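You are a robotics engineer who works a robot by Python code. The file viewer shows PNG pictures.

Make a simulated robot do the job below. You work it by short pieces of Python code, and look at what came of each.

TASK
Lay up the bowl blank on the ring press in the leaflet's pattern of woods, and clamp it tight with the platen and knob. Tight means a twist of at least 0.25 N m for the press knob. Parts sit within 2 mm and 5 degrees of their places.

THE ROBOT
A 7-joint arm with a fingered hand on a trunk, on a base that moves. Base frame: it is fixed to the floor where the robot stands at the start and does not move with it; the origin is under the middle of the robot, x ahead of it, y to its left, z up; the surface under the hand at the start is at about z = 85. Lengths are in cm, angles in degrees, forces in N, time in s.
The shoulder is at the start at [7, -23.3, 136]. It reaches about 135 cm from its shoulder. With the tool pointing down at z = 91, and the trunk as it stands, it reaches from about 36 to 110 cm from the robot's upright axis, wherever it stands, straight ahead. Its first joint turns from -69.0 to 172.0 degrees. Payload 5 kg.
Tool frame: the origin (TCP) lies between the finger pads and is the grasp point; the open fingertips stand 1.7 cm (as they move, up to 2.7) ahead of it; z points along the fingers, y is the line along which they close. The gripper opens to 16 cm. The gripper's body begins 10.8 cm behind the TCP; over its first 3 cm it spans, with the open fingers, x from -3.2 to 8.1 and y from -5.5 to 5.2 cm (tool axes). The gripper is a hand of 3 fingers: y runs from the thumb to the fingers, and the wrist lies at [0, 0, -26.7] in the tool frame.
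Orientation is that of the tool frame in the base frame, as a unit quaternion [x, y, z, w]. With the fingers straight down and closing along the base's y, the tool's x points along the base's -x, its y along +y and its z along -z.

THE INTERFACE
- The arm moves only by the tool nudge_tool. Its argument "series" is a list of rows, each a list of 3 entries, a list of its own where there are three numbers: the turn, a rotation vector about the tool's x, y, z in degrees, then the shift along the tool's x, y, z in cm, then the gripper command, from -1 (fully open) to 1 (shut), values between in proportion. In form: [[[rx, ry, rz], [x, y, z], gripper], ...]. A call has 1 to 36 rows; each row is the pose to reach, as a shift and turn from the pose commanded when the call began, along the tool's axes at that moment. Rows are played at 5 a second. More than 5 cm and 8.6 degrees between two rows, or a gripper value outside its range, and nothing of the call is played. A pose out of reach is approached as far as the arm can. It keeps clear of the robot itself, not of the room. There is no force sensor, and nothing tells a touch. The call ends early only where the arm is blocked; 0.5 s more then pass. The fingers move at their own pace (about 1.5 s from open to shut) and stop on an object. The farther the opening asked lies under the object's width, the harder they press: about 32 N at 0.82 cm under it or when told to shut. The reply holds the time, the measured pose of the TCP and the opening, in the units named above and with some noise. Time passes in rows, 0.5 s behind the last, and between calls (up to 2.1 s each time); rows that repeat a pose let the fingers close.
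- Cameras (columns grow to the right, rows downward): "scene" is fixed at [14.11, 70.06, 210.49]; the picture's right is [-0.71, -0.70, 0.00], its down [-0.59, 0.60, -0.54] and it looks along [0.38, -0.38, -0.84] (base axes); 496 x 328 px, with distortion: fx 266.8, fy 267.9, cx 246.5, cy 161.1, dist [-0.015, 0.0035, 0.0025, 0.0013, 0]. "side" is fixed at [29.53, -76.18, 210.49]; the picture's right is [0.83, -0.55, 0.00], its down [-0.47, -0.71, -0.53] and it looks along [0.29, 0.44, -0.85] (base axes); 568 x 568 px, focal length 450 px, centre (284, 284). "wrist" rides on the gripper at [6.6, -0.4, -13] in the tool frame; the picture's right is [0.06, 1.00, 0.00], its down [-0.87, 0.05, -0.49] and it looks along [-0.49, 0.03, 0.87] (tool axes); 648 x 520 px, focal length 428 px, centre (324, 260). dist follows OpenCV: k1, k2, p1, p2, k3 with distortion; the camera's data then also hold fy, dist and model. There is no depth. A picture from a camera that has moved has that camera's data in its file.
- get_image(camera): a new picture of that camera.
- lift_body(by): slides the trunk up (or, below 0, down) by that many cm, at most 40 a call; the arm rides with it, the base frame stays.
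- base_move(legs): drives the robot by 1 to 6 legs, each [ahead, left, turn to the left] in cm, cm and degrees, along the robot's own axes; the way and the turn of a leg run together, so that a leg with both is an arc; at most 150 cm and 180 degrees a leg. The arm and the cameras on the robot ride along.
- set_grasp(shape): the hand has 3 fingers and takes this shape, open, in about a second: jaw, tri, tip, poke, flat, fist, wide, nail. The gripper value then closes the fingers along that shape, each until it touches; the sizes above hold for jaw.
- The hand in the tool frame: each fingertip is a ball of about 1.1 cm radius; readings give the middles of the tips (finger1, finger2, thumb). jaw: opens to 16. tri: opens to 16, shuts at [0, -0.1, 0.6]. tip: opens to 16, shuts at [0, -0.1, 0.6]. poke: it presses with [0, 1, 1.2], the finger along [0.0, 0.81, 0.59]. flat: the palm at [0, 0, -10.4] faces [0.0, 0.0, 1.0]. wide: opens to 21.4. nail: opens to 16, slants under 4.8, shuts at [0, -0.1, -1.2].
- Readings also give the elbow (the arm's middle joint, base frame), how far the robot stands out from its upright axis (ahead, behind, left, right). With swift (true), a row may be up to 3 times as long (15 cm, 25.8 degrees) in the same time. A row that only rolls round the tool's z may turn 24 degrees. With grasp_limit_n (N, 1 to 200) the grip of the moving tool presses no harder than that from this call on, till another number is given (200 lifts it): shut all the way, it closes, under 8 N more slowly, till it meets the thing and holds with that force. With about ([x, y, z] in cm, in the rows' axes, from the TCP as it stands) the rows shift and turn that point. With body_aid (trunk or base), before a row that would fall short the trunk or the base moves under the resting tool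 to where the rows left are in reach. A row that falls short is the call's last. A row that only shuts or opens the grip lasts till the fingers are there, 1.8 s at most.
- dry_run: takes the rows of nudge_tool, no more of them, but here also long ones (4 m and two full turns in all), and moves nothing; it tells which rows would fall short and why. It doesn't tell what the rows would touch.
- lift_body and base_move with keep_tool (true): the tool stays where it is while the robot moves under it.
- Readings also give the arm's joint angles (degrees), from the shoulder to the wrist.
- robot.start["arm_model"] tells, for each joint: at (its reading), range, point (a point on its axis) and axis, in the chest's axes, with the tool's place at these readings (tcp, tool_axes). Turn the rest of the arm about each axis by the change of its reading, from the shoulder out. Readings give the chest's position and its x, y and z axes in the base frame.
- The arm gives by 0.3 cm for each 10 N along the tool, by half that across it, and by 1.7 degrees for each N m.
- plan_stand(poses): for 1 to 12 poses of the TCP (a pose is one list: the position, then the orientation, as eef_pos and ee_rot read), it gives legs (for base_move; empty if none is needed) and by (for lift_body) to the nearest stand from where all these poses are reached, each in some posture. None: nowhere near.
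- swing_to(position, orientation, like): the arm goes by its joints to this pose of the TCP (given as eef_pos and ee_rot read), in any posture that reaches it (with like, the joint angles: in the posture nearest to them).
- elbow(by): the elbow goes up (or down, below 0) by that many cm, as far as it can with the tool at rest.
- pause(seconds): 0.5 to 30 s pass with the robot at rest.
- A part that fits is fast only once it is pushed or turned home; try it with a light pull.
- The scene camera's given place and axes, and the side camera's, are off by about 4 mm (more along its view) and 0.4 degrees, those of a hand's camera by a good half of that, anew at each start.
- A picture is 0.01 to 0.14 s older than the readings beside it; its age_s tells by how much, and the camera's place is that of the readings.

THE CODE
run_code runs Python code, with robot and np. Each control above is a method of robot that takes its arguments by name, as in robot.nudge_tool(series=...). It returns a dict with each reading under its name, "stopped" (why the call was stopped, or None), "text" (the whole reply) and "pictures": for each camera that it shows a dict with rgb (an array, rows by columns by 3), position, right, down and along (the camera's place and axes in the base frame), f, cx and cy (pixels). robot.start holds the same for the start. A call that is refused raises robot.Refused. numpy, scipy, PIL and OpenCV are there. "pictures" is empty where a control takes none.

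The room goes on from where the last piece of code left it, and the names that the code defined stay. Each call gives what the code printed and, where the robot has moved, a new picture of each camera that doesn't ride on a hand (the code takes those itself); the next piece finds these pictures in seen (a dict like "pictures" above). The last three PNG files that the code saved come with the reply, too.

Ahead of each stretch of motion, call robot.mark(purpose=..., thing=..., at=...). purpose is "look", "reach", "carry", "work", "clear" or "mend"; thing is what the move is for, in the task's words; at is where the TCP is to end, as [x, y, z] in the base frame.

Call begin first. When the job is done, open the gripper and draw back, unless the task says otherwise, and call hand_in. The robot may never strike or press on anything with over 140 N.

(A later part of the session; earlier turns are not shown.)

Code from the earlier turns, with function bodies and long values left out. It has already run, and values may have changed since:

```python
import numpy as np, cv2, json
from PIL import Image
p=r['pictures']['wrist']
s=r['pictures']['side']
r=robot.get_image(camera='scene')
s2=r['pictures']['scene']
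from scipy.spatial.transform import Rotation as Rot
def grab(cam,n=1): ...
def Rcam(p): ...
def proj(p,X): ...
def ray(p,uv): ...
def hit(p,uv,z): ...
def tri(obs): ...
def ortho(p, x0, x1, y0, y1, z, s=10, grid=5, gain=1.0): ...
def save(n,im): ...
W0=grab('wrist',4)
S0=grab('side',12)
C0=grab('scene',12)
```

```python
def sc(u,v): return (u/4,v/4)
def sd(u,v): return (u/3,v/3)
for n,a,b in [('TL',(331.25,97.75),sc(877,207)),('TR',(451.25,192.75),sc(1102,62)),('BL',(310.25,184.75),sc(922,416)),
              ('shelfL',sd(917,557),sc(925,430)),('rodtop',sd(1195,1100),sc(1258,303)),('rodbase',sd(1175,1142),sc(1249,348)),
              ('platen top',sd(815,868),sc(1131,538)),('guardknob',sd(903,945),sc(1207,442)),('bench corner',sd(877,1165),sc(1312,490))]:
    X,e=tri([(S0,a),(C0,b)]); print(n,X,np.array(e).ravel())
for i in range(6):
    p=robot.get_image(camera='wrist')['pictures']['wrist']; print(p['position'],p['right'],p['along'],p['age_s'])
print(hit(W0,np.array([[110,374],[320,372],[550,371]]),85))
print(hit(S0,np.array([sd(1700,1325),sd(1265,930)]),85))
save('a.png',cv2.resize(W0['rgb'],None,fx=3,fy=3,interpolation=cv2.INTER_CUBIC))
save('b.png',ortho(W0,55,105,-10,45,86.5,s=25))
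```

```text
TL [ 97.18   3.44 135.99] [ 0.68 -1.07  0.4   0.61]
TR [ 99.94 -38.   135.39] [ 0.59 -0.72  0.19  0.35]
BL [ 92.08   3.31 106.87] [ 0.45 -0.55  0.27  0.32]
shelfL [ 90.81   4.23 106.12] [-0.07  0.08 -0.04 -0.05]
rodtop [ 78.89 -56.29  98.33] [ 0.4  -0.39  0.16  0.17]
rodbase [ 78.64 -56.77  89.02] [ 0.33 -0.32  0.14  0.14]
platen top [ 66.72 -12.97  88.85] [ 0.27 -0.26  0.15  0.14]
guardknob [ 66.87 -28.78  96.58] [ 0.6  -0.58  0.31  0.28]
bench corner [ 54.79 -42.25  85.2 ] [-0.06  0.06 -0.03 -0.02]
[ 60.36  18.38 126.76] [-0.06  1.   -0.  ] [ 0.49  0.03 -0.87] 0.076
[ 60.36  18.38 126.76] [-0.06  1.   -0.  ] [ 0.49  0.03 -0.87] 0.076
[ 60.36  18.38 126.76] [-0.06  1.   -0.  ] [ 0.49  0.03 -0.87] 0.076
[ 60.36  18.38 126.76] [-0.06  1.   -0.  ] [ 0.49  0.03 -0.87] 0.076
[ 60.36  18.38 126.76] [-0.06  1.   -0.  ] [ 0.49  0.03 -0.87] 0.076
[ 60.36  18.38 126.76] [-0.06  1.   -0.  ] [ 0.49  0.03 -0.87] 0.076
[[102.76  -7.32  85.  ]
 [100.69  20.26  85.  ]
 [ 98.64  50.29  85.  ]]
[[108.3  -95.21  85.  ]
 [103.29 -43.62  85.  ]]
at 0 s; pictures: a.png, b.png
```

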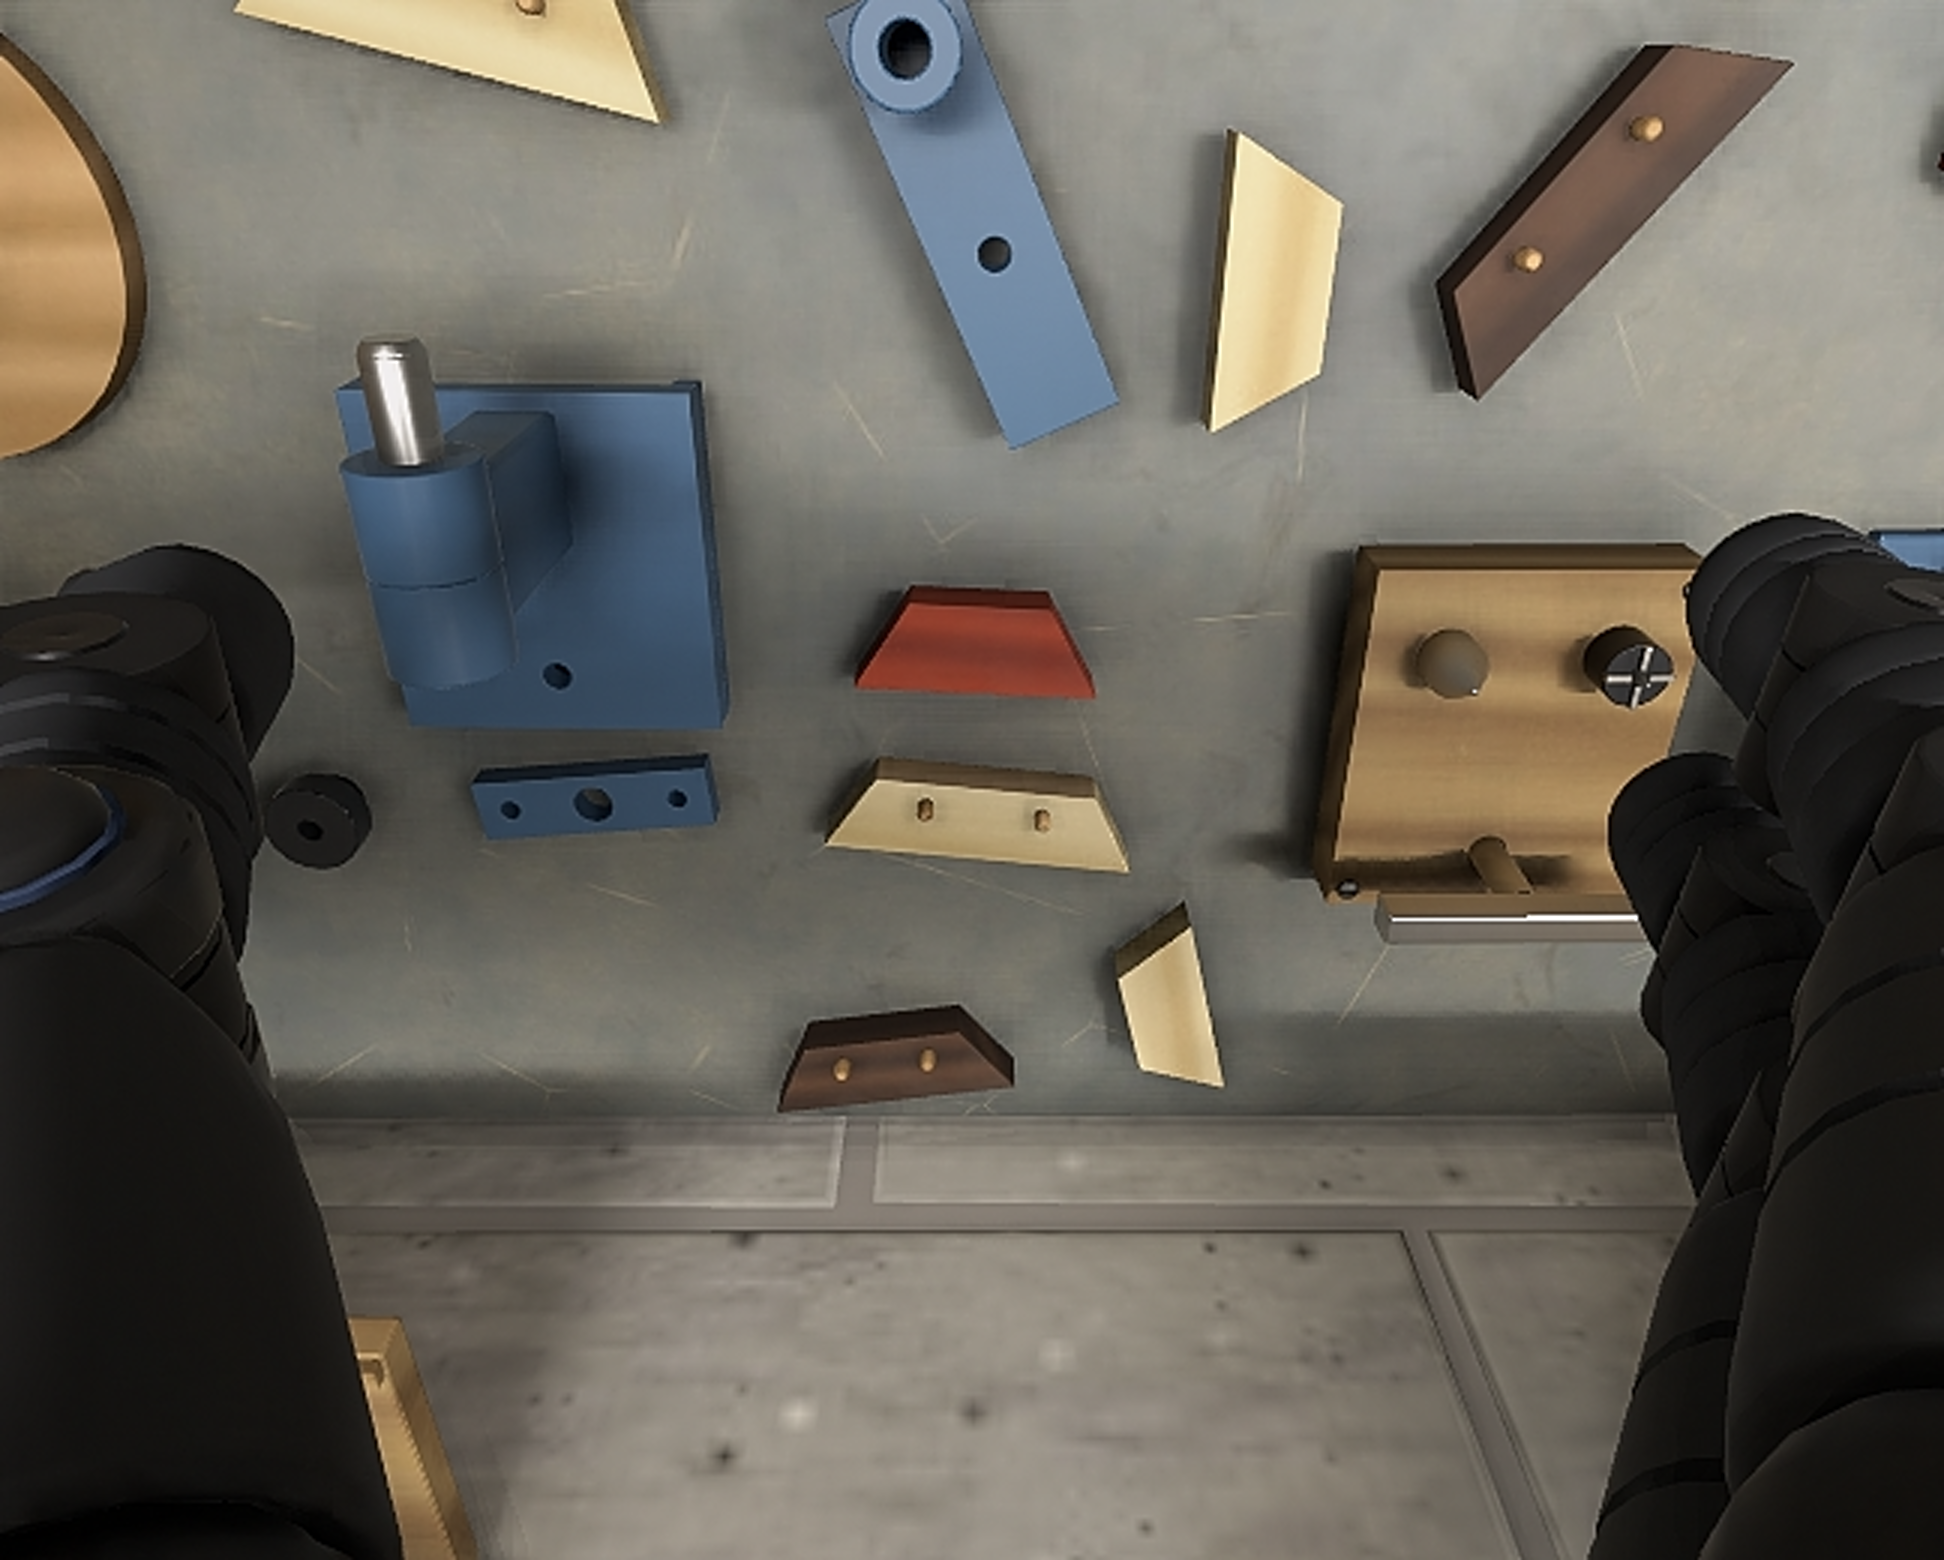

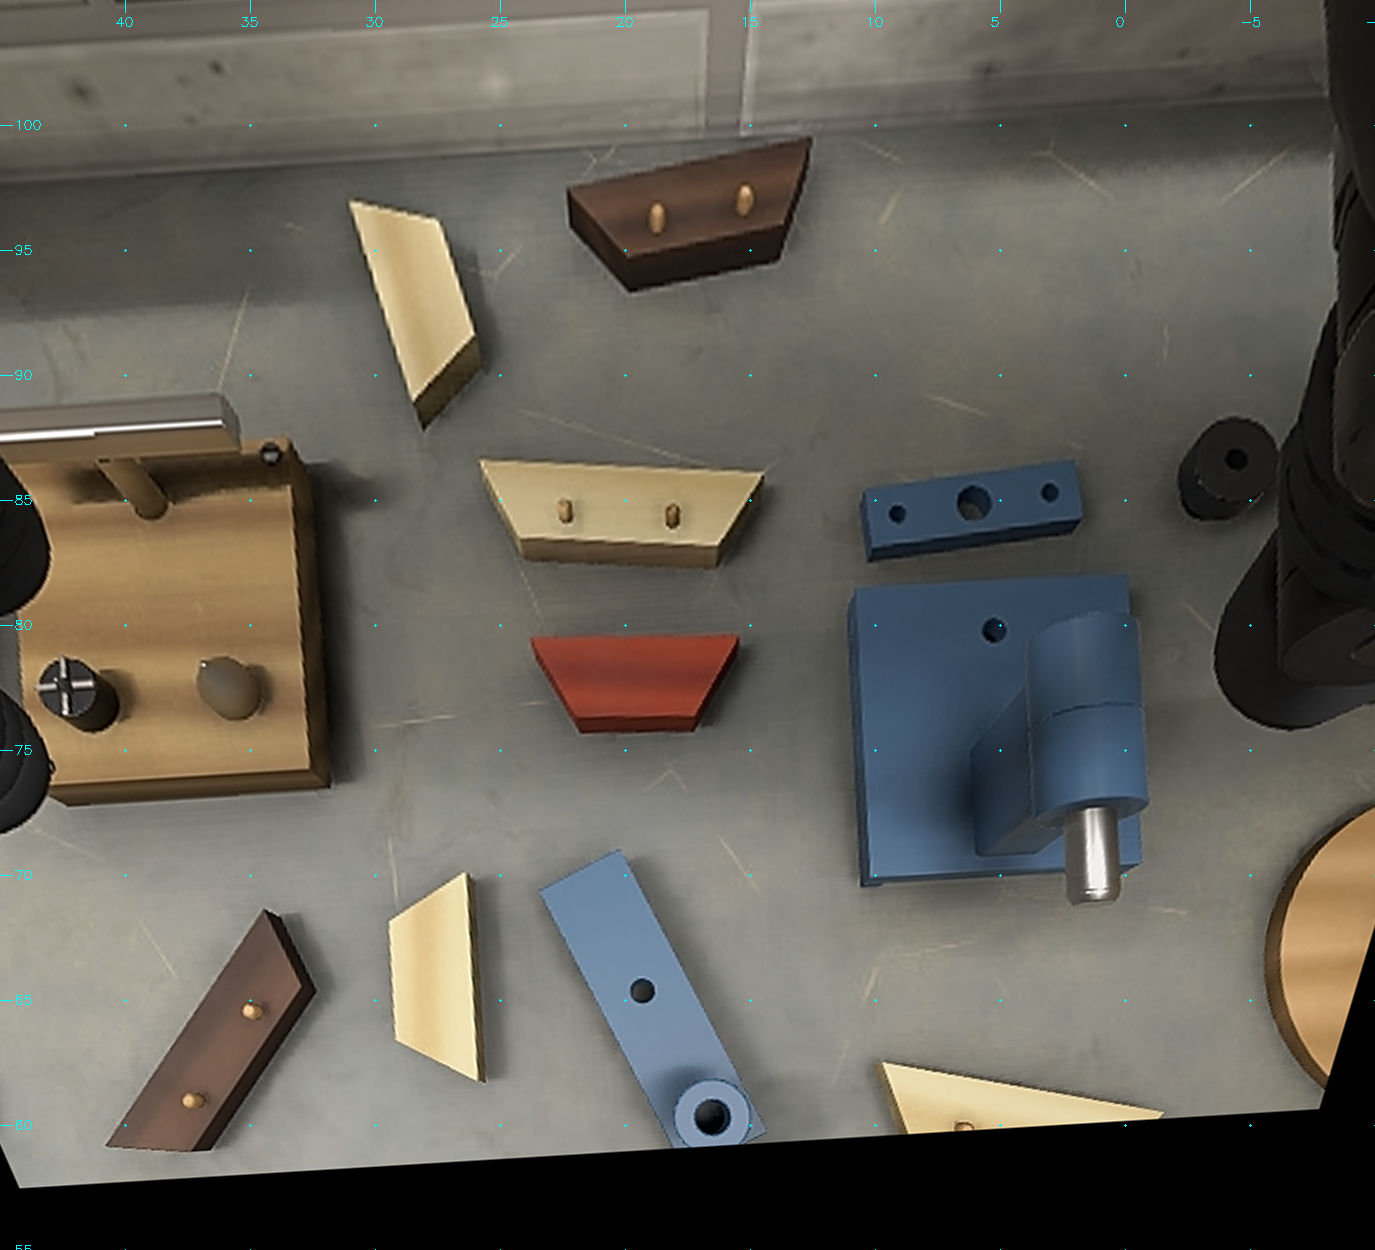

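```python
AM=robot.start['arm_model']
Q0=np.array(AM['at']);PT=np.array(AM['point']);AX=np.array(AM['axis']);AX/=np.linalg.norm(AX,axis=1)[:,None]
RNG=np.array(AM['range']);TCP0=np.array(AM['tcp']);TA0=Rot.from_matrix(np.array(AM['tool_axes']).T).as_matrix()
def rodr(a,t):
    K=np.array([[0,-a[2],a[1]],[a[2],0,-a[0]],[-a[1],a[0],0]]); return np.eye(3)+np.sin(t)*K+(1-np.cos(t))*K@K
def fk(q,chest=None):
    R=np.eye(3);t=np.zeros(3);pts=[];axs=[]
    if chest is not None: t=np.array(chest[0],float);R=np.array(chest[1],float)
    for i in range(7):
        pts.append(R@PT[i]+t);axs.append(R@AX[i])
        Ri=rodr(AX[i],np.radians(q[i]-Q0[i])); t=t+R@(PT[i]-Ri@PT[i]); R=R@Ri
    return R@TCP0+t,R@TA0,np.array(pts),np.array(axs)
def chest_of(r): return (np.array(r['chest position']),np.array(r['chest axes']).T)
def ik(P,R,q,chest,it=60,mid=0.0):
    q=np.array(q,float)
    for k in range(it):
        p,Rr,pts,axs=fk(q,chest)
        e=np.r_[P-p,30*Rot.from_matrix(R@Rr.T).as_rotvec()]
        J=np.vstack([np.cross(axs,p-pts).T,30*axs.T])
        if np.linalg.norm(e)<.02 and (mid==0 or k>it//2): break
        act=np.ones(7)
        for rep in range(3):
            Ja=J*act; Ji=Ja.T@np.linalg.inv(Ja@Ja.T+1.0*np.eye(6))
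            dq=Ji@e
            if mid and k<it//2:
                u=(q-RNG.mean(1))/((RNG[:,1]-RNG[:,0])/2); dq+=(np.eye(7)-Ji@Ja)@(-mid*u**3*act)
            dq=np.degrees(dq); m=np.abs(dq).max()
            if m>10: dq*=10/m
            bad=((q+dq>RNG[:,1])|(q+dq<RNG[:,0]))&(act>0)
            if not bad.any(): break
            act[bad]=0
        q=np.clip(q+dq,RNG[:,0],RNG[:,1])
    return q,np.linalg.norm(e)
def Rdown(yaw,tilt=None):
    # yaw = direction of the tool's y (thumb -> fingers) in the base frame, degrees
    a=np.radians(yaw); y=np.array([np.cos(a),np.sin(a),0]); z=np.array([0,0,-1.]); R=np.c_[np.cross(y,z),y,z]
    if tilt is not None: R=Rot.from_rotvec(np.radians(tilt)).as_matrix()@R
    return R
def quat(R): return Rot.from_matrix(R).as_quat()
st=robot.start; CH=chest_of(st); print(fk(st['joint angles'],CH)[:3])
print('leg',hit(S0,np.array([sd(722,1068)]),0),hit(C0,np.array([sc(1032,897),sc(1252,738)]),0))
pcs={'Lw1':(83,-74),'Lw2':(68,-80),'Lw3':(63.5,36),'Lm1':(60.5,5),'Lm2':(85,20),'Lm3':(62,75.5),'Mw1':(97,-52),'Mw2':(96.5,17),'Mm1':(100,-69),'Mm2':(81,-14),'Mr1':(82,-32),'Mr2':(62,50),'Sr1':(62.5,-37),'Sr2':(78,19),'Sr3':(69,63),'Sm1':(66,27),'Sm2':(93.5,28),'Sm3':(65.5,85),'press':(78.7,-56.7)}
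for bx,by,dz in [(0,0,0),(10,10,0),(15,15,0),(18,15,0),(18,20,-5),(15,15,-10),(18,15,-10)]:
    ch=(CH[0]+[bx,by,dz],CH[1]); out=[]
    for k,(x,y) in pcs.items():
        q,e=ik(np.array([x,y,87.]),Rdown(90),st['joint angles'],ch,mid=.3)
        if e>.1 or q[3]<25: out.append((k,round(e,1),int(q[3])))
    print(bx,by,dz,out)
poses=[[x,y,87]+list(quat(Rdown(90))) for k,(x,y) in pcs.items() if k in('Mm1','Lw2','Sm3','Lm3','Sm2','Lm1','press','Mw2')]
r=robot.plan_stand(poses=[[float(v) for v in p] for p in poses]); print(r['text'])
```

```text
(array([ 66.3 ,  18.82, 114.18]), array([[-1., -0.,  0.],
       [-0.,  1., -0.],
       [-0., -0., -1.]]), array([[  7.03, -14.57, 135.94],
       [  7.03, -23.37, 135.94],
       [ 22.66, -24.48, 142.14],
       [ 59.6 , -23.37, 156.07],
       [ 62.94,  18.6 , 149.68],
       [ 66.19,  18.82, 140.85],
       [ 66.21,  18.82, 135.35]]))
leg [[59.73  8.89  0.  ]] [[ 59.59  10.86   0.  ]
 [ 49.82 -49.82   0.  ]]
0 0 0 [('Lm3', np.float64(28.1), 54), ('Mm1', np.float64(2.1), 20), ('Mr2', np.float64(7.7), 71), ('Sr3', np.float64(17.0), 52), ('Sm2', np.float64(2.7), 34), ('Sm3', np.float64(33.2), 56)]
10 10 0 [('Lm3', np.float64(19.2), 82), ('Mm1', np.float64(0.0), 23), ('Sr3', np.float64(9.6), 74), ('Sm3', np.float64(31.2), 68)]
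15 15 0 [('Lm3', np.float64(15.3), 84), ('Mm1', np.float64(0.0), 23), ('Sr3', np.float64(6.3), 80), ('Sm3', np.float64(24.8), 77)]
18 15 0 [('Lm3', np.float64(15.6), 86), ('Sr3', np.float64(6.5), 83), ('Sm3', np.float64(25.3), 79)]
18 20 -5 [('Lm1', np.float64(4.0), 137), ('Lm3', np.float64(12.5), 89), ('Mm1', np.float64(0.0), 23), ('Sm3', np.float64(22.0), 82)]
15 15 -10 [('Lm3', np.float64(17.0), 84), ('Sr3', np.float64(6.3), 84), ('Sm3', np.float64(24.6), 79)]
18 15 -10 [('Lm1', np.float64(4.3), 137), ('Lm3', np.float64(16.3), 88), ('Sr1', np.float64(0.5), 133), ('Sr3', np.float64(6.6), 87), ('Sm3', np.float64(24.8), 81)]
legs: [[15.0, 15.0, 0.0], [0.0, 0.0, 30.0]]
by: 10.0
at 0 s; pictures: scene, side
```

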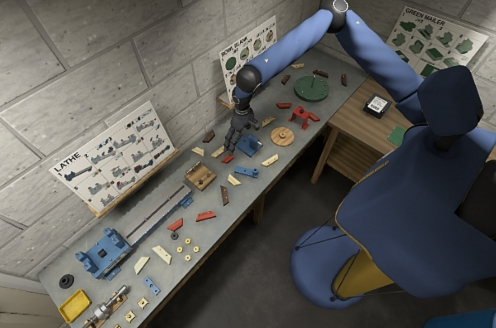

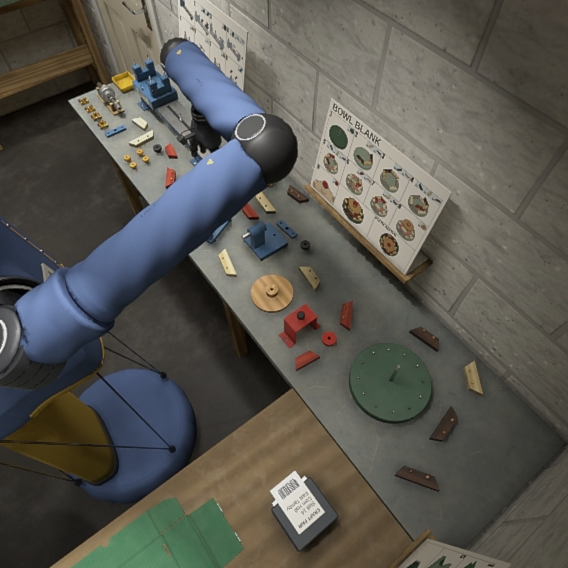

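```python
def stand_chest(bx,by,h,dz):
    Rz=Rot.from_euler('z',h,degrees=True).as_matrix()
    return (Rz@np.array([.7,-.15,0])+[bx,by,135.9+dz],Rz@CH[1])
def margin(q): return np.minimum(q-RNG[:,0],RNG[:,1]-q)[:6].min()
import itertools,time
t0=time.time(); res=[]
keys=['Mm1','Lw2','Sm3','Lm3','Sm2','Lm1','Sr1','Mw2']
for bx,by,h,dz in itertools.product([8,13,18],[10,18,26],[20,30,40],[0,10]):
    ch=stand_chest(bx,by,h,dz); ms=[]
    for k in keys:
        x,y=pcs[k]
        q,e=ik(np.array([x,y,87.]),Rdown(90),st['joint angles'],ch,it=40,mid=.3)
        ms.append(margin(q)-3*e)
    res.append((min(ms),bx,by,h,dz,np.round(ms)))
res.sort(key=lambda a:-a[0])
for a in res[:14]: print(a)
print(time.time()-t0)
```

```text
(np.float64(6.222374315158348), 8, 18, 30, 10, array([ 7., 15.,  6., 10., 13.,  9., 27., 13.]))
(np.float64(5.97571493587522), 8, 18, 40, 10, array([17., 16.,  9., 11., 13.,  6., 21., 14.]))
(np.float64(4.142830425939761), 13, 18, 30, 10, array([19., 19.,  7., 10., 13.,  4., 23., 13.]))
(np.float64(4.110079773469181), 13, 26, 30, 10, array([ 6.,  4.,  9., 11., 13.,  4., 26., 13.]))
(np.float64(2.374201390324665), 18, 26, 20, 10, array([ 8.,  7.,  4., 10., 13.,  2., 27., 13.]))
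(np.float64(1.2184660592052352), 13, 10, 40, 10, array([ 1., 17.,  8.,  9., 13.,  3., 17., 13.]))
(np.float64(0.7159936912601396), 8, 18, 30, 0, array([ 6., 11.,  7., 10., 10.,  1., 22.,  9.]))
(np.float64(0.5419810240428546), 8, 10, 40, 10, array([ 1., 22.,  5.,  9., 13.,  7., 21., 13.]))
(np.float64(0.09000725506900267), 13, 18, 40, 10, array([ 0., 20.,  9., 11., 13.,  2., 16., 14.]))
(np.float64(0.05938433273087697), 18, 26, 30, 10, array([ 6.,  7.,  9., 11., 12.,  0., 21., 13.]))
(np.float64(-1.0606124651720266), 18, 18, 30, 10, array([14., 20.,  6., 10., 13., -1., 20., 13.]))
(np.float64(-2.1059350961415646), 13, 26, 40, 10, array([-2., -0., 11., 12., 13.,  2., 11., 16.]))
(np.float64(-2.220954035167508), 8, 10, 40, 0, array([15., 18.,  6.,  9.,  9., -2., 15.,  8.]))
(np.float64(-2.8194680472275255), 13, 26, 20, 10, array([-3.,  0.,  5., 10., 13.,  7., 30., 13.]))
13.442652940750122
at 0 s; pictures: none, as the robot has not moved
```

```python
for S_ in [(10,18,35,12),(9,17,33,16),(10,20,33,12)]:
    ch=stand_chest(*S_); print(S_)
    q0,e=ik(np.array([67,18.7,113.8]),Rdown(90),st['joint angles'],ch,mid=.3); print('start',q0)
    for k,(x,y) in pcs.items():
        q,e=ik(np.array([x,y,87.]),Rdown(90),q0,ch,mid=.3)
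        q2,e2=ik(np.array([x,y,103.]),Rdown(90),q,ch,mid=.3)
        print(k,np.round(q),round(e,1),round(margin(q)),round(margin(q2)),round(e2,1),np.round(fk(q,ch)[2][3]))
print(hit(C0,np.array([sc(1700,1305),sc(1980,1235)]),50),hit(C0,np.array([sc(1700,1305),sc(1980,1235)]),0))
```

```text
(10, 18, 35, 12)
start [ 105.69   64.39 -105.9   142.96  -83.62    2.7   112.78]
Lw1 [  49.   96. -124.   52.  -21.   41.   17.] 0.0 23 38 0.0 [ 58. -45. 148.]
Lw2 [  93.  114. -137.   51.  -52.   25.  -19.] 0.0 10 29 0.0 [ 42. -52. 144.]
Lw3 [  76.   40. -107.  120.  -72.  -22.  113.] 0.0 12 11 0.0 [ 84.   1. 136.]
Lm1 [ 41.  77. -80. 137. -69. -34.  87.] 0.0 7 0 7.7 [ 69. -35. 136.]
Lm2 [ 68.  61. -92. 107. -72. -16.  78.] 0.0 12 4 0.0 [ 79. -20. 136.]
Lm3 [  78.    2. -103.   73.  -74.   -8.  106.] 0.0 10 11 0.0 [ 73.  36. 135.]
Mw1 [ 34.  93. -81.  63. -48.  21.  14.] 0.0 36 39 0.0 [ 62. -43. 147.]
Mw2 [ 69.  61. -91.  92. -71. -11.  64.] 0.0 13 4 0.0 [ 80. -19. 137.]
Mm1 [  44.   76. -118.   17.  -32.   58.   14.] 0.0 15 12 0.0 [ 68. -35. 134.]
Mm2 [ 31.  94. -69. 113. -53. -11.  52.] 0.0 31 21 0.0 [ 62. -42. 149.]
Mr1 [ 27. 103. -78. 103. -38.   1.  38.] 0.0 41 30 0.0 [ 58. -44. 156.]
Mr2 [  79.   25. -108.  108.  -72.  -17.  117.] 0.0 12 13 0.0 [ 83.  15. 137.]
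Sr1 [ 23. 112. -97. 118. -16.  -6.  34.] 0.0 26 17 0.0 [ 54. -45. 164.]
Sr2 [ 66.  63. -93. 116. -72. -20.  85.] 0.0 12 4 0.0 [ 78. -22. 136.]
Sr3 [  79.   16. -104.   87.  -72.  -10.  106.] 0.0 12 12 0.0 [ 80.  24. 136.]
Sm1 [  71.   51. -103.  124.  -73.  -25.  105.] 0.0 11 8 0.0 [ 82. -11. 135.]
Sm2 [ 73.  52. -96.  92. -71. -11.  74.] 0.0 13 7 0.0 [ 83. -11. 137.]
Sm3 [ 75.  -9. -97.  47. -77.  -8.  91.] 0.0 7 8 0.0 [ 65.  44. 133.]
press [  35.  106. -101.   84.  -26.   19.   23.] 0.0 41 27 0.0 [ 54. -46. 158.]
(9, 17, 33, 16)
start [ 101.26   60.43 -107.6   139.06  -80.72   -2.2   110.61]
Lw1 [ 15.  91. -93.  49. -16.  41.  22.] 0.0 47 41 0.0 [ 59. -46. 149.]
Lw2 [  99.  110. -147.   50.  -48.   26.  -15.] 0.0 0 34 0.0 [ 43. -53. 146.]
Lw3 [  72.   37. -105.  114.  -71.  -24.  108.] 0.0 13 11 0.0 [ 82.  -0. 136.]
Lm1 [ 41.  73. -82. 131. -67. -35.  83.] 0.0 13 2 3.5 [ 68. -35. 137.]
Lm2 [ 65.  57. -92. 101. -70. -17.  75.] 0.0 14 7 0.0 [ 78. -19. 138.]
Lm3 [ 73.  -2. -99.  64. -75. -12.  99.] 0.0 9 10 0.0 [ 69.  35. 135.]
Mw1 [ 34.  87. -76.  58. -51.  19.  10.] 0.0 33 31 0.0 [ 62. -43. 147.]
Mw2 [ 67.  56. -90.  86. -69. -11.  61.] 0.0 15 7 0.0 [ 79. -18. 138.]
Mm1 [  41.   70. -126.   12.  -15.   62.   32.] 0.0 10 15 0.0 [ 67. -35. 134.]
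Mm2 [ 33.  87. -70. 109. -55. -13.  50.] 0.0 29 22 0.0 [ 62. -43. 147.]
Mr1 [ 25.  97. -74. 100. -41.  -1.  36.] 0.0 43 34 0.0 [ 58. -46. 155.]
Mr2 [  74.   22. -106.  102.  -71.  -19.  112.] 0.0 13 13 0.0 [ 80.  14. 137.]
Sr1 [ 17. 107. -90. 115. -17.  -8.  35.] 0.0 29 19 0.0 [ 55. -47. 164.]
Sr2 [ 63.  58. -92. 110. -70. -21.  81.] 0.0 14 6 0.0 [ 77. -21. 137.]
Sr3 [  74.   12. -102.   79.  -72.  -12.  100.] 0.0 12 12 0.0 [ 77.  23. 136.]
Sm1 [  67.   48. -101.  118.  -72.  -26.  101.] 0.0 12 9 0.0 [ 80. -11. 136.]
Sm2 [ 70.  47. -94.  85. -70. -12.  70.] 0.0 14 9 0.0 [ 81. -10. 138.]
Sm3 [ 70. -16. -90.  32. -76. -14.  79.] 0.0 7 6 0.0 [ 59.  44. 134.]
press [ 25. 101. -93.  82. -24.  18.  25.] 0.0 46 32 0.0 [ 55. -47. 158.]
(10, 20, 33, 12)
start [ 105.68   64.41 -105.89  142.95  -83.63    2.7   110.76]
Lw1 [  31.   94. -108.   48.  -18.   43.   19.] 0.0 39 40 0.0 [ 58. -43. 147.]
Lw2 [  93.  110. -142.   48.  -49.   29.  -18.] 0.0 5 32 0.0 [ 44. -50. 144.]
Lw3 [  76.   40. -107.  121.  -72.  -23.  112.] 0.0 12 11 0.0 [ 83.   1. 136.]
Lm1 [ 40.  78. -79. 136. -68. -34.  84.] 0.0 8 0 7.6 [ 67. -35. 137.]
Lm2 [ 68.  61. -93. 107. -72. -16.  76.] 0.0 12 4 0.0 [ 78. -20. 137.]
Lm3 [  78.    1. -103.   75.  -74.   -8.  107.] 0.0 10 11 0.0 [ 73.  36. 135.]
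Mw1 [ 36.  90. -79.  59. -52.  21.   9.] 0.0 32 35 0.0 [ 61. -41. 146.]
Mw2 [ 70.  60. -91.  92. -71. -10.  63.] 0.0 13 5 0.0 [ 79. -19. 137.]
Mm1 [  43.   73. -127.   12.  -15.   64.   30.] 0.0 10 5 0.0 [ 67. -34. 132.]
Mm2 [ 32.  93. -69. 112. -54. -11.  49.] 0.0 30 23 0.0 [ 61. -42. 148.]
Mr1 [ 27. 102. -76. 102. -41.   2.  35.] 0.0 42 31 0.0 [ 57. -44. 155.]
Mr2 [  79.   25. -108.  109.  -71.  -17.  116.] 0.0 13 13 0.0 [ 83.  15. 137.]
Sr1 [ 23. 112. -96. 116. -18.  -5.  32.] 0.0 28 19 0.0 [ 52. -45. 164.]
Sr2 [ 66.  63. -93. 115. -72. -20.  83.] 0.0 12 4 0.0 [ 77. -22. 136.]
Sr3 [  79.   15. -105.   88.  -72.  -10.  106.] 0.0 12 12 0.0 [ 80.  24. 137.]
Sm1 [  71.   51. -103.  124.  -73.  -25.  104.] 0.0 11 8 0.0 [ 81. -11. 135.]
Sm2 [ 74.  51. -96.  92. -71. -11.  72.] 0.0 13 7 0.0 [ 82. -10. 137.]
Sm3 [ 75.  -9. -98.  50. -76.  -8.  92.] 0.0 8 8 0.0 [ 66.  44. 133.]
press [ 34. 105. -98.  82. -28.  20.  21.] 0.0 42 29 0.0 [ 53. -46. 157.]
[[-49.2    3.66  50.  ]
 [-72.27 -30.19  50.  ]] [[-68.92 -17.02   0.  ]
 [-99.19 -61.42   0.  ]]
at 0 s; pictures: none, as the robot has not moved
```

```python
t0=time.time(); res=[]
tg=[(100,-69,87),(100,-69,95),(65.5,85,87),(65.5,85,97),(66,27,87),(66,27,97),(67,-13,97),(93.5,28,87),(75,5,103)]
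for bx,by,h,dz in itertools.product([3,7,11],[10,15,20],[25,32,40],[8,16]):
    ch=stand_chest(bx,by,h,dz); ms=[]
    for P in tg:
        q,e=ik(np.array(P,float),Rdown(90),[60,60,-95,90,-60,0,60],ch,it=40,mid=.3)
        ms.append(margin(q)-3*e)
    res.append((round(min(ms),1),bx,by,h,dz,np.round(ms)))
res.sort(key=lambda a:-a[0])
for a in res[:10]: print(a)
print(time.time()-t0)
print(hit(S0,np.array([sd(1297,785),sd(1213,842)]),106))
```

```text
(np.float64(7.1), 11, 20, 40, 16, array([ 7., 21.,  8.,  8., 12.,  8., 11., 14., 11.]))
(np.float64(6.0), 11, 15, 40, 16, array([26., 36.,  8.,  6., 12.,  9.,  8., 14.,  6.]))
(np.float64(5.8), 7, 15, 40, 16, array([ 6., 18.,  8.,  6., 12.,  9., 12., 14.,  6.]))
(np.float64(4.1), 11, 20, 32, 16, array([ 5., 14.,  7.,  7., 12.,  9., 11., 14.,  4.]))
(np.float64(3.7), 11, 20, 40, 8, array([21., 17.,  8.,  8.,  8.,  5.,  6., 10.,  4.]))
(np.float64(1.2), 7, 15, 32, 16, array([ 9., 15.,  1.,  5., 12., 10., 14., 14.,  4.]))
(np.float64(1.0), 3, 15, 40, 16, array([ 1.,  5.,  9.,  6., 13.,  9., 16., 14.,  6.]))
(np.float64(1.0), 11, 15, 32, 16, array([19., 22.,  1.,  5., 12., 10., 10., 14.,  4.]))
(np.float64(0.8), 7, 10, 40, 16, array([23., 30.,  1.,  5., 12.,  9., 11., 14.,  4.]))
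(np.float64(0.7), 11, 20, 25, 16, array([ 4.,  8.,  1.,  4., 12., 11., 13., 14.,  4.]))
12.343926429748535
[[104.04 -39.2  106.  ]
 [ 93.24 -39.64 106.  ]]
at 0 s; pictures: none, as the robot has not moved
```

```python
from scipy.interpolate import PchipInterpolator, CubicSpline
class St: pass
G=St(); G.r=robot.start; G.P=np.array(st['eef_pos'],float); G.R=Rot.from_quat(st['ee_rot']).as_matrix(); G.g=-1.0
def gw(w): return float(np.clip(1-w/8.0,-1,1))
def meas(r=None):
    r=r or G.r; return np.array(r['eef_pos'],float),Rot.from_quat(r['ee_rot']).as_matrix()
def yaw_of(R): return np.degrees(np.arctan2(R[1,1],R[0,1]))
def to_rows(poses):
    rows=[]
    for P,R,g in poses:
        rv=np.degrees(Rot.from_matrix(G.R.T@R).as_rotvec()); rows.append([[float(v) for v in rv],[float(v) for v in G.R.T@(P-G.P)],float(np.clip(g,-1,1))])
    return rows
def timed(dense,vmax=4.8,wmax=8.3,acc=1.6,vend=None):
    # dense: list of (P,R,g,speedcap) ; gives poses at 5 Hz with eased start and end
    P=np.array([d[0] for d in dense]); Rs=Rot.from_matrix(np.array([d[1] for d in dense])); g=np.array([d[2] for d in dense])
    dl=np.linalg.norm(np.diff(P,axis=0),axis=1); da=np.degrees((Rs[:-1].inv()*Rs[1:]).magnitude())
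    ds=np.maximum(np.maximum(dl,da*vmax/wmax),1e-6); s=np.r_[0,np.cumsum(ds)]
    v=np.minimum(vmax,np.array([d[3] for d in dense],float)); v[0]=min(v[0],.3); v[-1]=min(v[-1],.2 if vend is None else vend)
    for i in range(1,len(v)): v[i]=min(v[i],np.sqrt(v[i-1]**2+2*acc*ds[i-1]))
    for i in range(len(v)-2,-1,-1): v[i]=min(v[i],np.sqrt(v[i+1]**2+2*acc*ds[i]))
    t=np.r_[0,np.cumsum(2*ds/(v[1:]+v[:-1]))]; n=max(1,int(np.ceil(t[-1])))
    out=[]
    for k in range(1,n+1):
        u=np.interp(t[-1]*k/n,t,np.arange(len(t))); i=min(int(u),len(t)-2); f=u-i
        R=(Rs[i]*Rot.from_rotvec((Rs[i].inv()*Rs[i+1]).as_rotvec()*f)).as_matrix()
        out.append((P[i]*(1-f)+P[i+1]*f,R,g[i]*(1-f)+g[i+1]*f))
    return out
def split_R(R,near=None):
    z=R[:,2]; ax=np.cross([0,0,-1.],z); s=np.linalg.norm(ax); t=ax/s*np.arctan2(s,-z[2]) if s>1e-9 else np.zeros(3)
    y=yaw_of(Rot.from_rotvec(-t).as_matrix()@R)
    if near is not None: y=near+(y-near+180)%360-180
    return y,np.degrees(t)
G.yaw=90.0
def path(wps,N=300,**kw):
    # wps: (P, yaw (unwrapped), tilt, g[, speedcap]); shape-keeping spline from the commanded pose
    y0,t0=split_R(G.R,G.yaw)
    A=np.array([np.r_[G.P,y0,t0,G.g]]+[np.r_[w[0],w[1],(np.zeros(3) if w[2] is None else w[2]),w[3]] for w in wps])
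    d=np.maximum(np.maximum(np.linalg.norm(np.diff(A[:,:3],axis=0),axis=1),.4*np.abs(np.diff(A[:,3]))),.05)
    u=np.r_[0,np.cumsum(d)]; f=PchipInterpolator(u,A); uu=np.linspace(0,u[-1],N); B=f(uu)
    caps=[w[4] if len(w)>4 else 99 for w in wps]
    dense=[(b[:3],Rdown(b[3],b[4:7]),b[7],caps[min(max(np.searchsorted(u,x)-1,0),len(caps)-1)]) for b,x in zip(B,uu)]
    return timed(dense,**kw)
def show(r):
    print('t',r['time_s'],'pos',r['eef_pos'],'yaw/tilt',np.round(np.r_[split_R(meas(r)[1],G.yaw)],2),'w',r['gripper_width'],'q',r['joint angles'],'stopped',r['stopped'])
def play(poses,quiet=False,**kw):
    while poses:
        part,poses=poses[:36],poses[36:]
        r=robot.nudge_tool(series=to_rows(part),**kw); G.r=r
        if r['stopped']:
            print(r['text']); G.P,G.R=meas(r); G.g=part[-1][2]; G.yaw=split_R(G.R,G.yaw)[0]; raise RuntimeError('stopped')
        for p_ in part: G.yaw=split_R(p_[1],G.yaw)[0]
        G.P,G.R,G.g=part[-1]
    if not quiet: show(r); print('  err',meas(r)[0]-G.P,'tips',r['fingertips'])
    return r
def dry(poses):
    r=robot.dry_run(series=to_rows(poses[:36])); print(len(poses),r['text'])
def sim(poses,verbose=False):
    q=np.array(G.r['joint angles']); ch=chest_of(G.r); Q=[];E=[]
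    for P,R,g in poses:
        q,e=ik(P,R,q,ch,it=12,mid=.05); Q.append(q);E.append(e)
    Q=np.array(Q); print('sim rows',len(poses),'min',Q.min(0).round(),'max',Q.max(0).round(),'end',q.round(),'err',round(max(E),2)); return Q
def mark(purpose,thing,at): robot.mark(purpose=purpose,thing=thing,at=[float(round(v,1)) for v in at])
LOG=[]
def snap(name=None):
    p=dict(robot.get_image(camera='wrist')['pictures']['wrist']); p['read']={k:v for k,v in G.r.items() if k not in('pictures',)}; p['cmd']=(G.P.copy(),G.R.copy()); p['name']=name
    LOG.append(p); return p
W0=snap('start')
ps=path([((73,-18,125),93,(0,-41,0),-1)])
print(ps[-1][1]); sim(ps); dry(ps)
```

```text
[[-0.75 -0.04  0.66]
 [-0.05  1.   -0.  ]
 [-0.66 -0.03 -0.75]]
sim rows 11 min [ 113.    5. -110.   99.  -77.  -17.   85.] max [ 127.   43. -102.  132.  -73.   20.   96.] end [ 127.   43. -109.  132.  -75.  -17.   85.] err 0.0
11 every row is in reach
fingertips at the last pose, as now bent (base frame): [[71.8, -8.9, 123.3], [74.0, -8.8, 125.3], [73.5, -27.0, 125.0]]
at 0 s; pictures: scene, side
```

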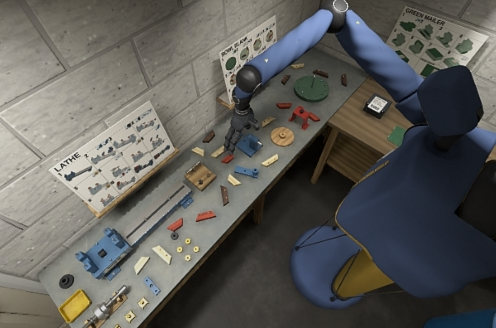

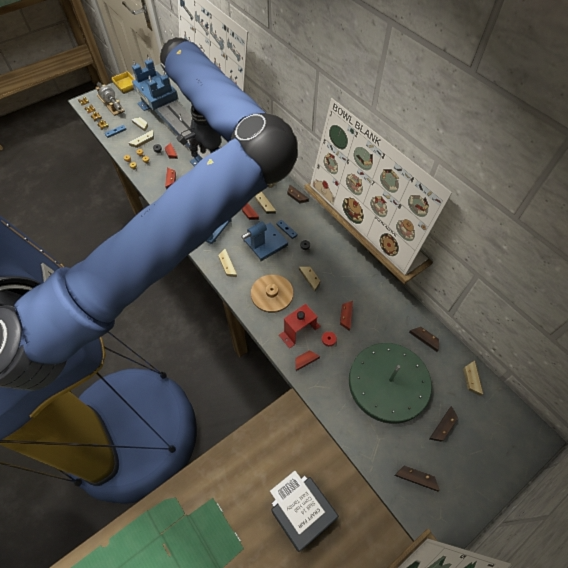

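```python
mark('look','leaflet',(73,-18,125))
play(ps)
W1=snap('leaflet')
im=W1['rgb'][::-1,::-1]
save('a.png',cv2.resize(im,None,fx=3,fy=3,interpolation=cv2.INTER_CUBIC))
```

```text
t 3.4 pos [72.7, -17.89, 125.13] yaw/tilt [ 92.82  -0.04 -41.11  -0.  ] w 16.02 q [134.7, 39.9, -118.4, 133.3, -68.7, -15.6, 86.8] stopped None
  err [-0.3   0.11  0.13] tips [[1.45, 8.93, 0.63], [-1.42, 8.9, 0.64], [-0.11, -9.23, 0.47]]
at 3 s; pictures: scene, side, a.png
```

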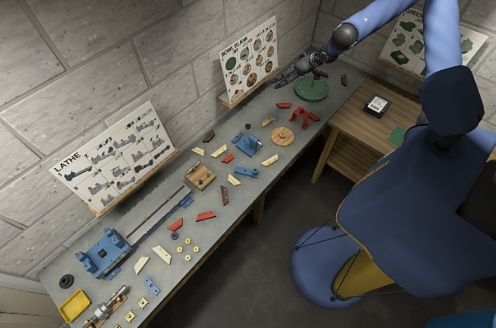

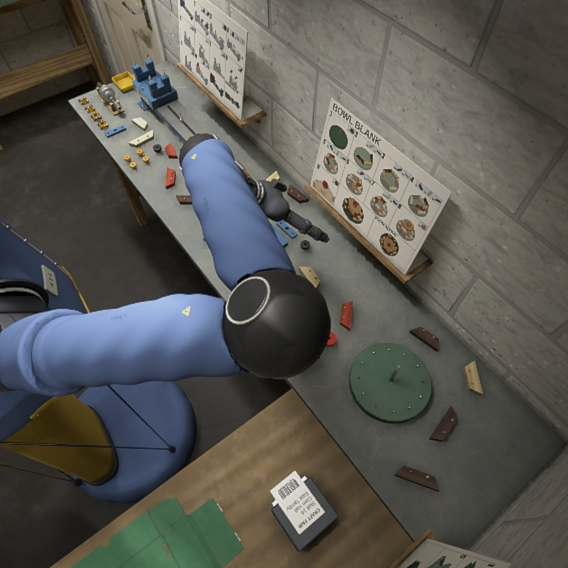

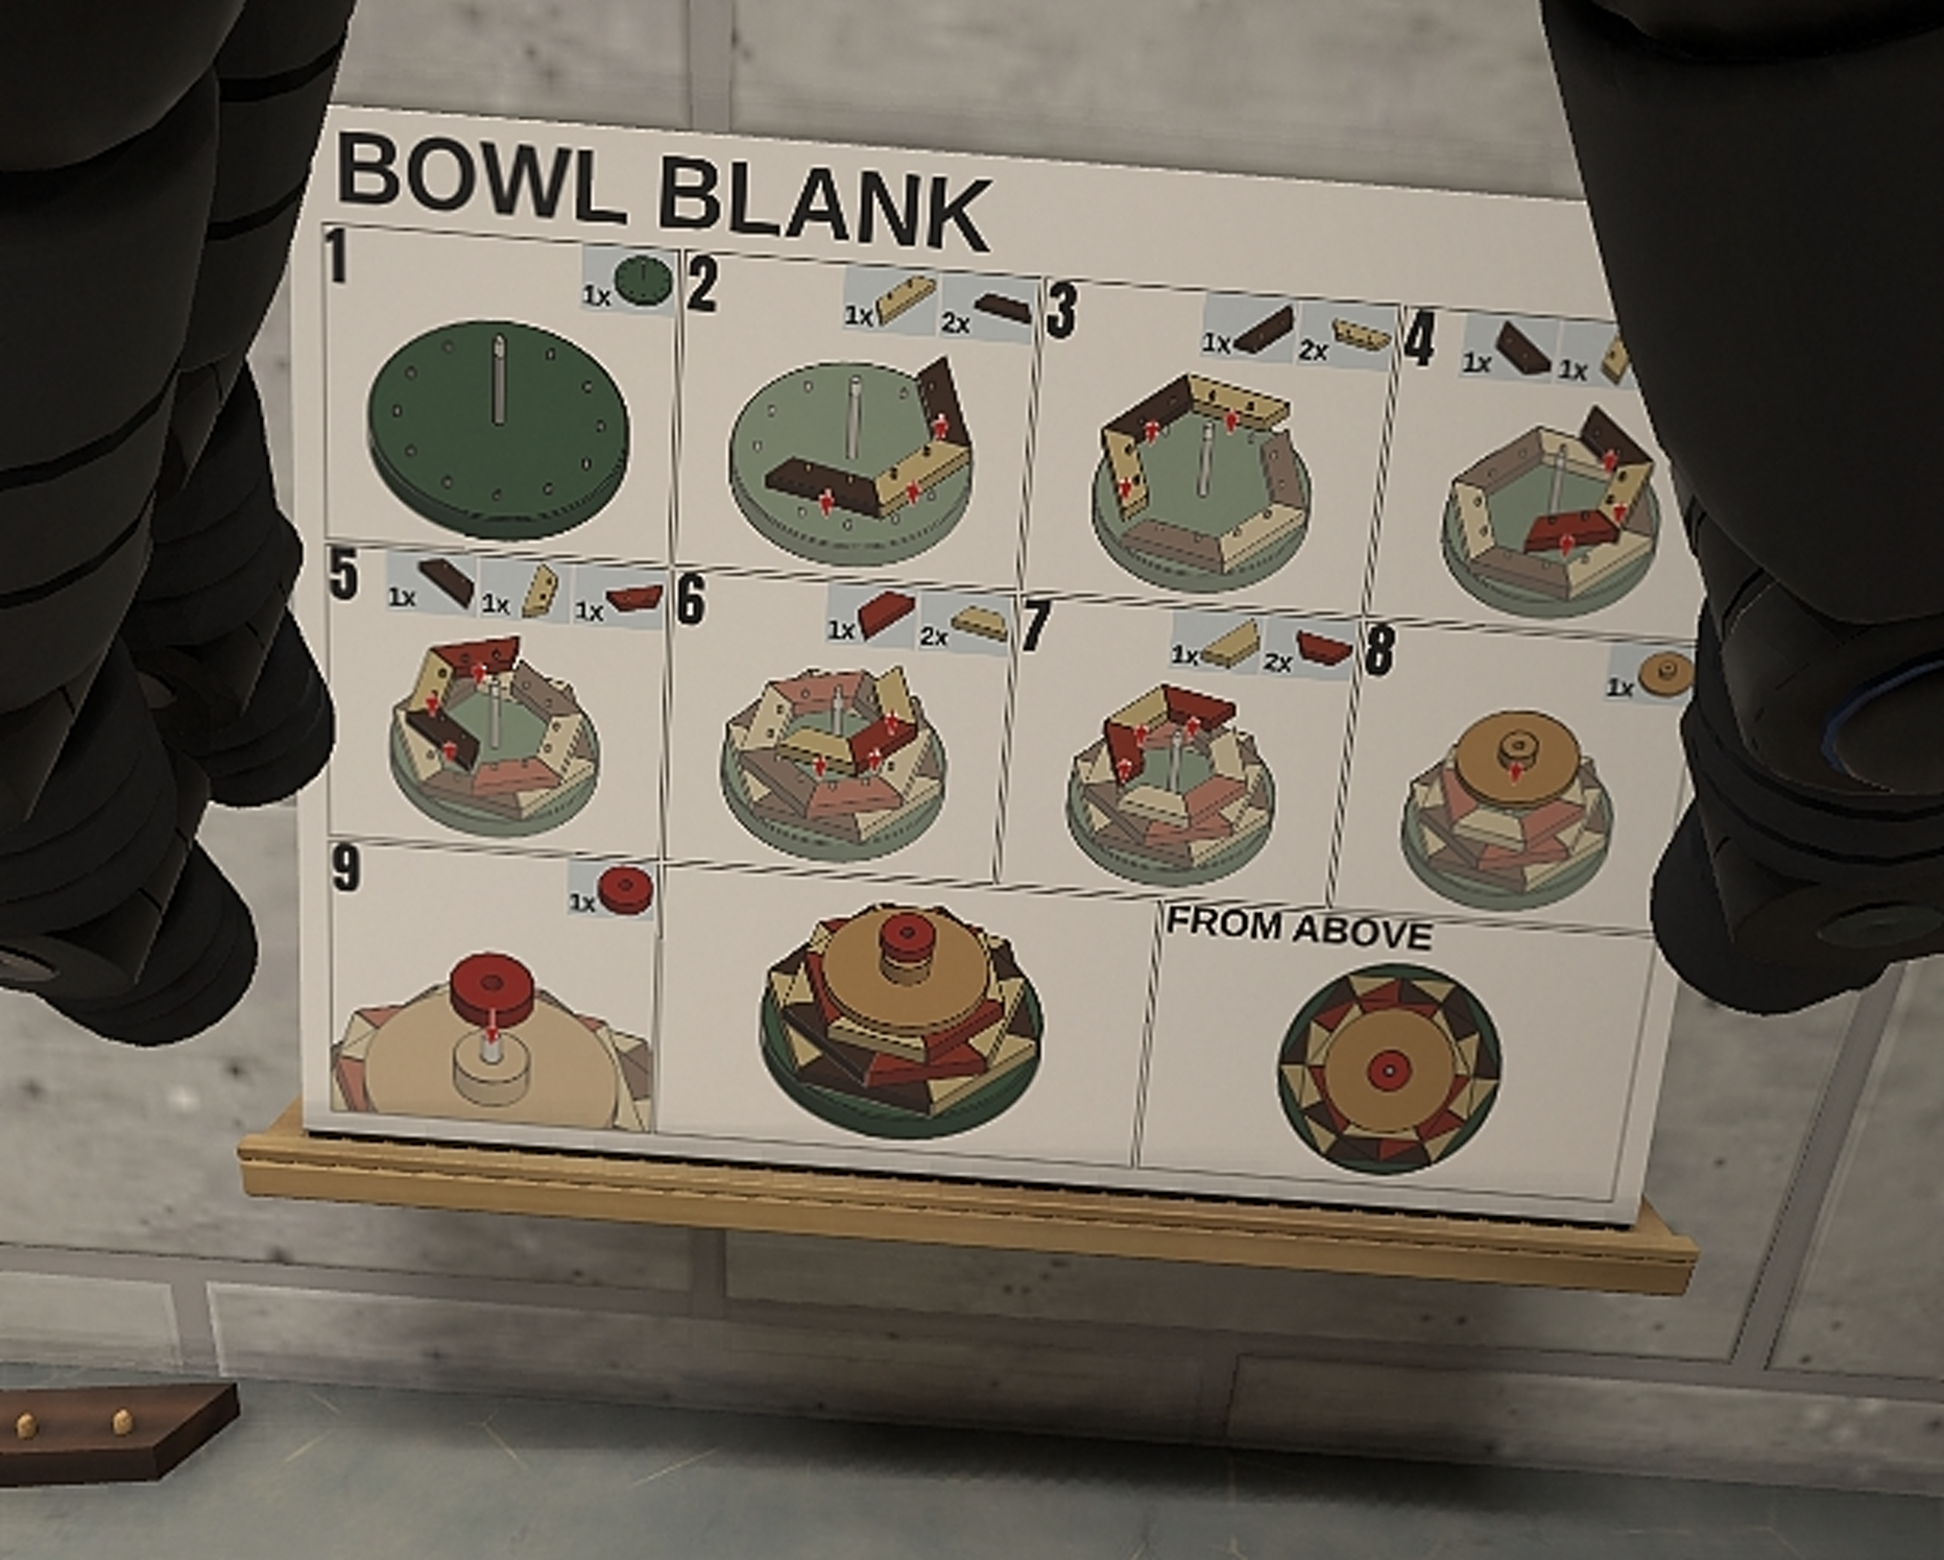

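```python
im=W1['rgb'][::-1,::-1]
save('b.png',cv2.resize(np.clip(im[80:400,220:570]*1.25,0,255).astype(np.uint8),None,fx=5.5,fy=5.5,interpolation=cv2.INTER_CUBIC))
ps=path([((72,-59,108),98,None,-1)])
sim(ps)
mark('reach','walnut segment of ring 1, passing over the ring press',(72,-59,108))
play(ps)
W2=snap('press')
save('a.png',cv2.resize(W2['rgb'],None,fx=3,fy=3,interpolation=cv2.INTER_CUBIC))
```

```text
sim rows 12 min [ 117.   42. -122.   95.  -84.  -15.   20.] max [ 132.   66. -110.  132.  -70.   12.   84.] end [ 120.   64. -122.   95.  -84.   12.   20.] err 0.0
t 6.2 pos [71.96, -58.83, 107.83] yaw/tilt [97.91  0.37 -0.32  0.  ] w 16.02 q [128.7, 62.0, -135.4, 97.5, -77.3, 15.4, 22.5] stopped None
  err [-0.04  0.17 -0.17] tips [[1.45, 8.93, 0.63], [-1.42, 8.9, 0.64], [-0.11, -9.23, 0.47]]
at 6 s; pictures: scene, side, b.png, a.png
```

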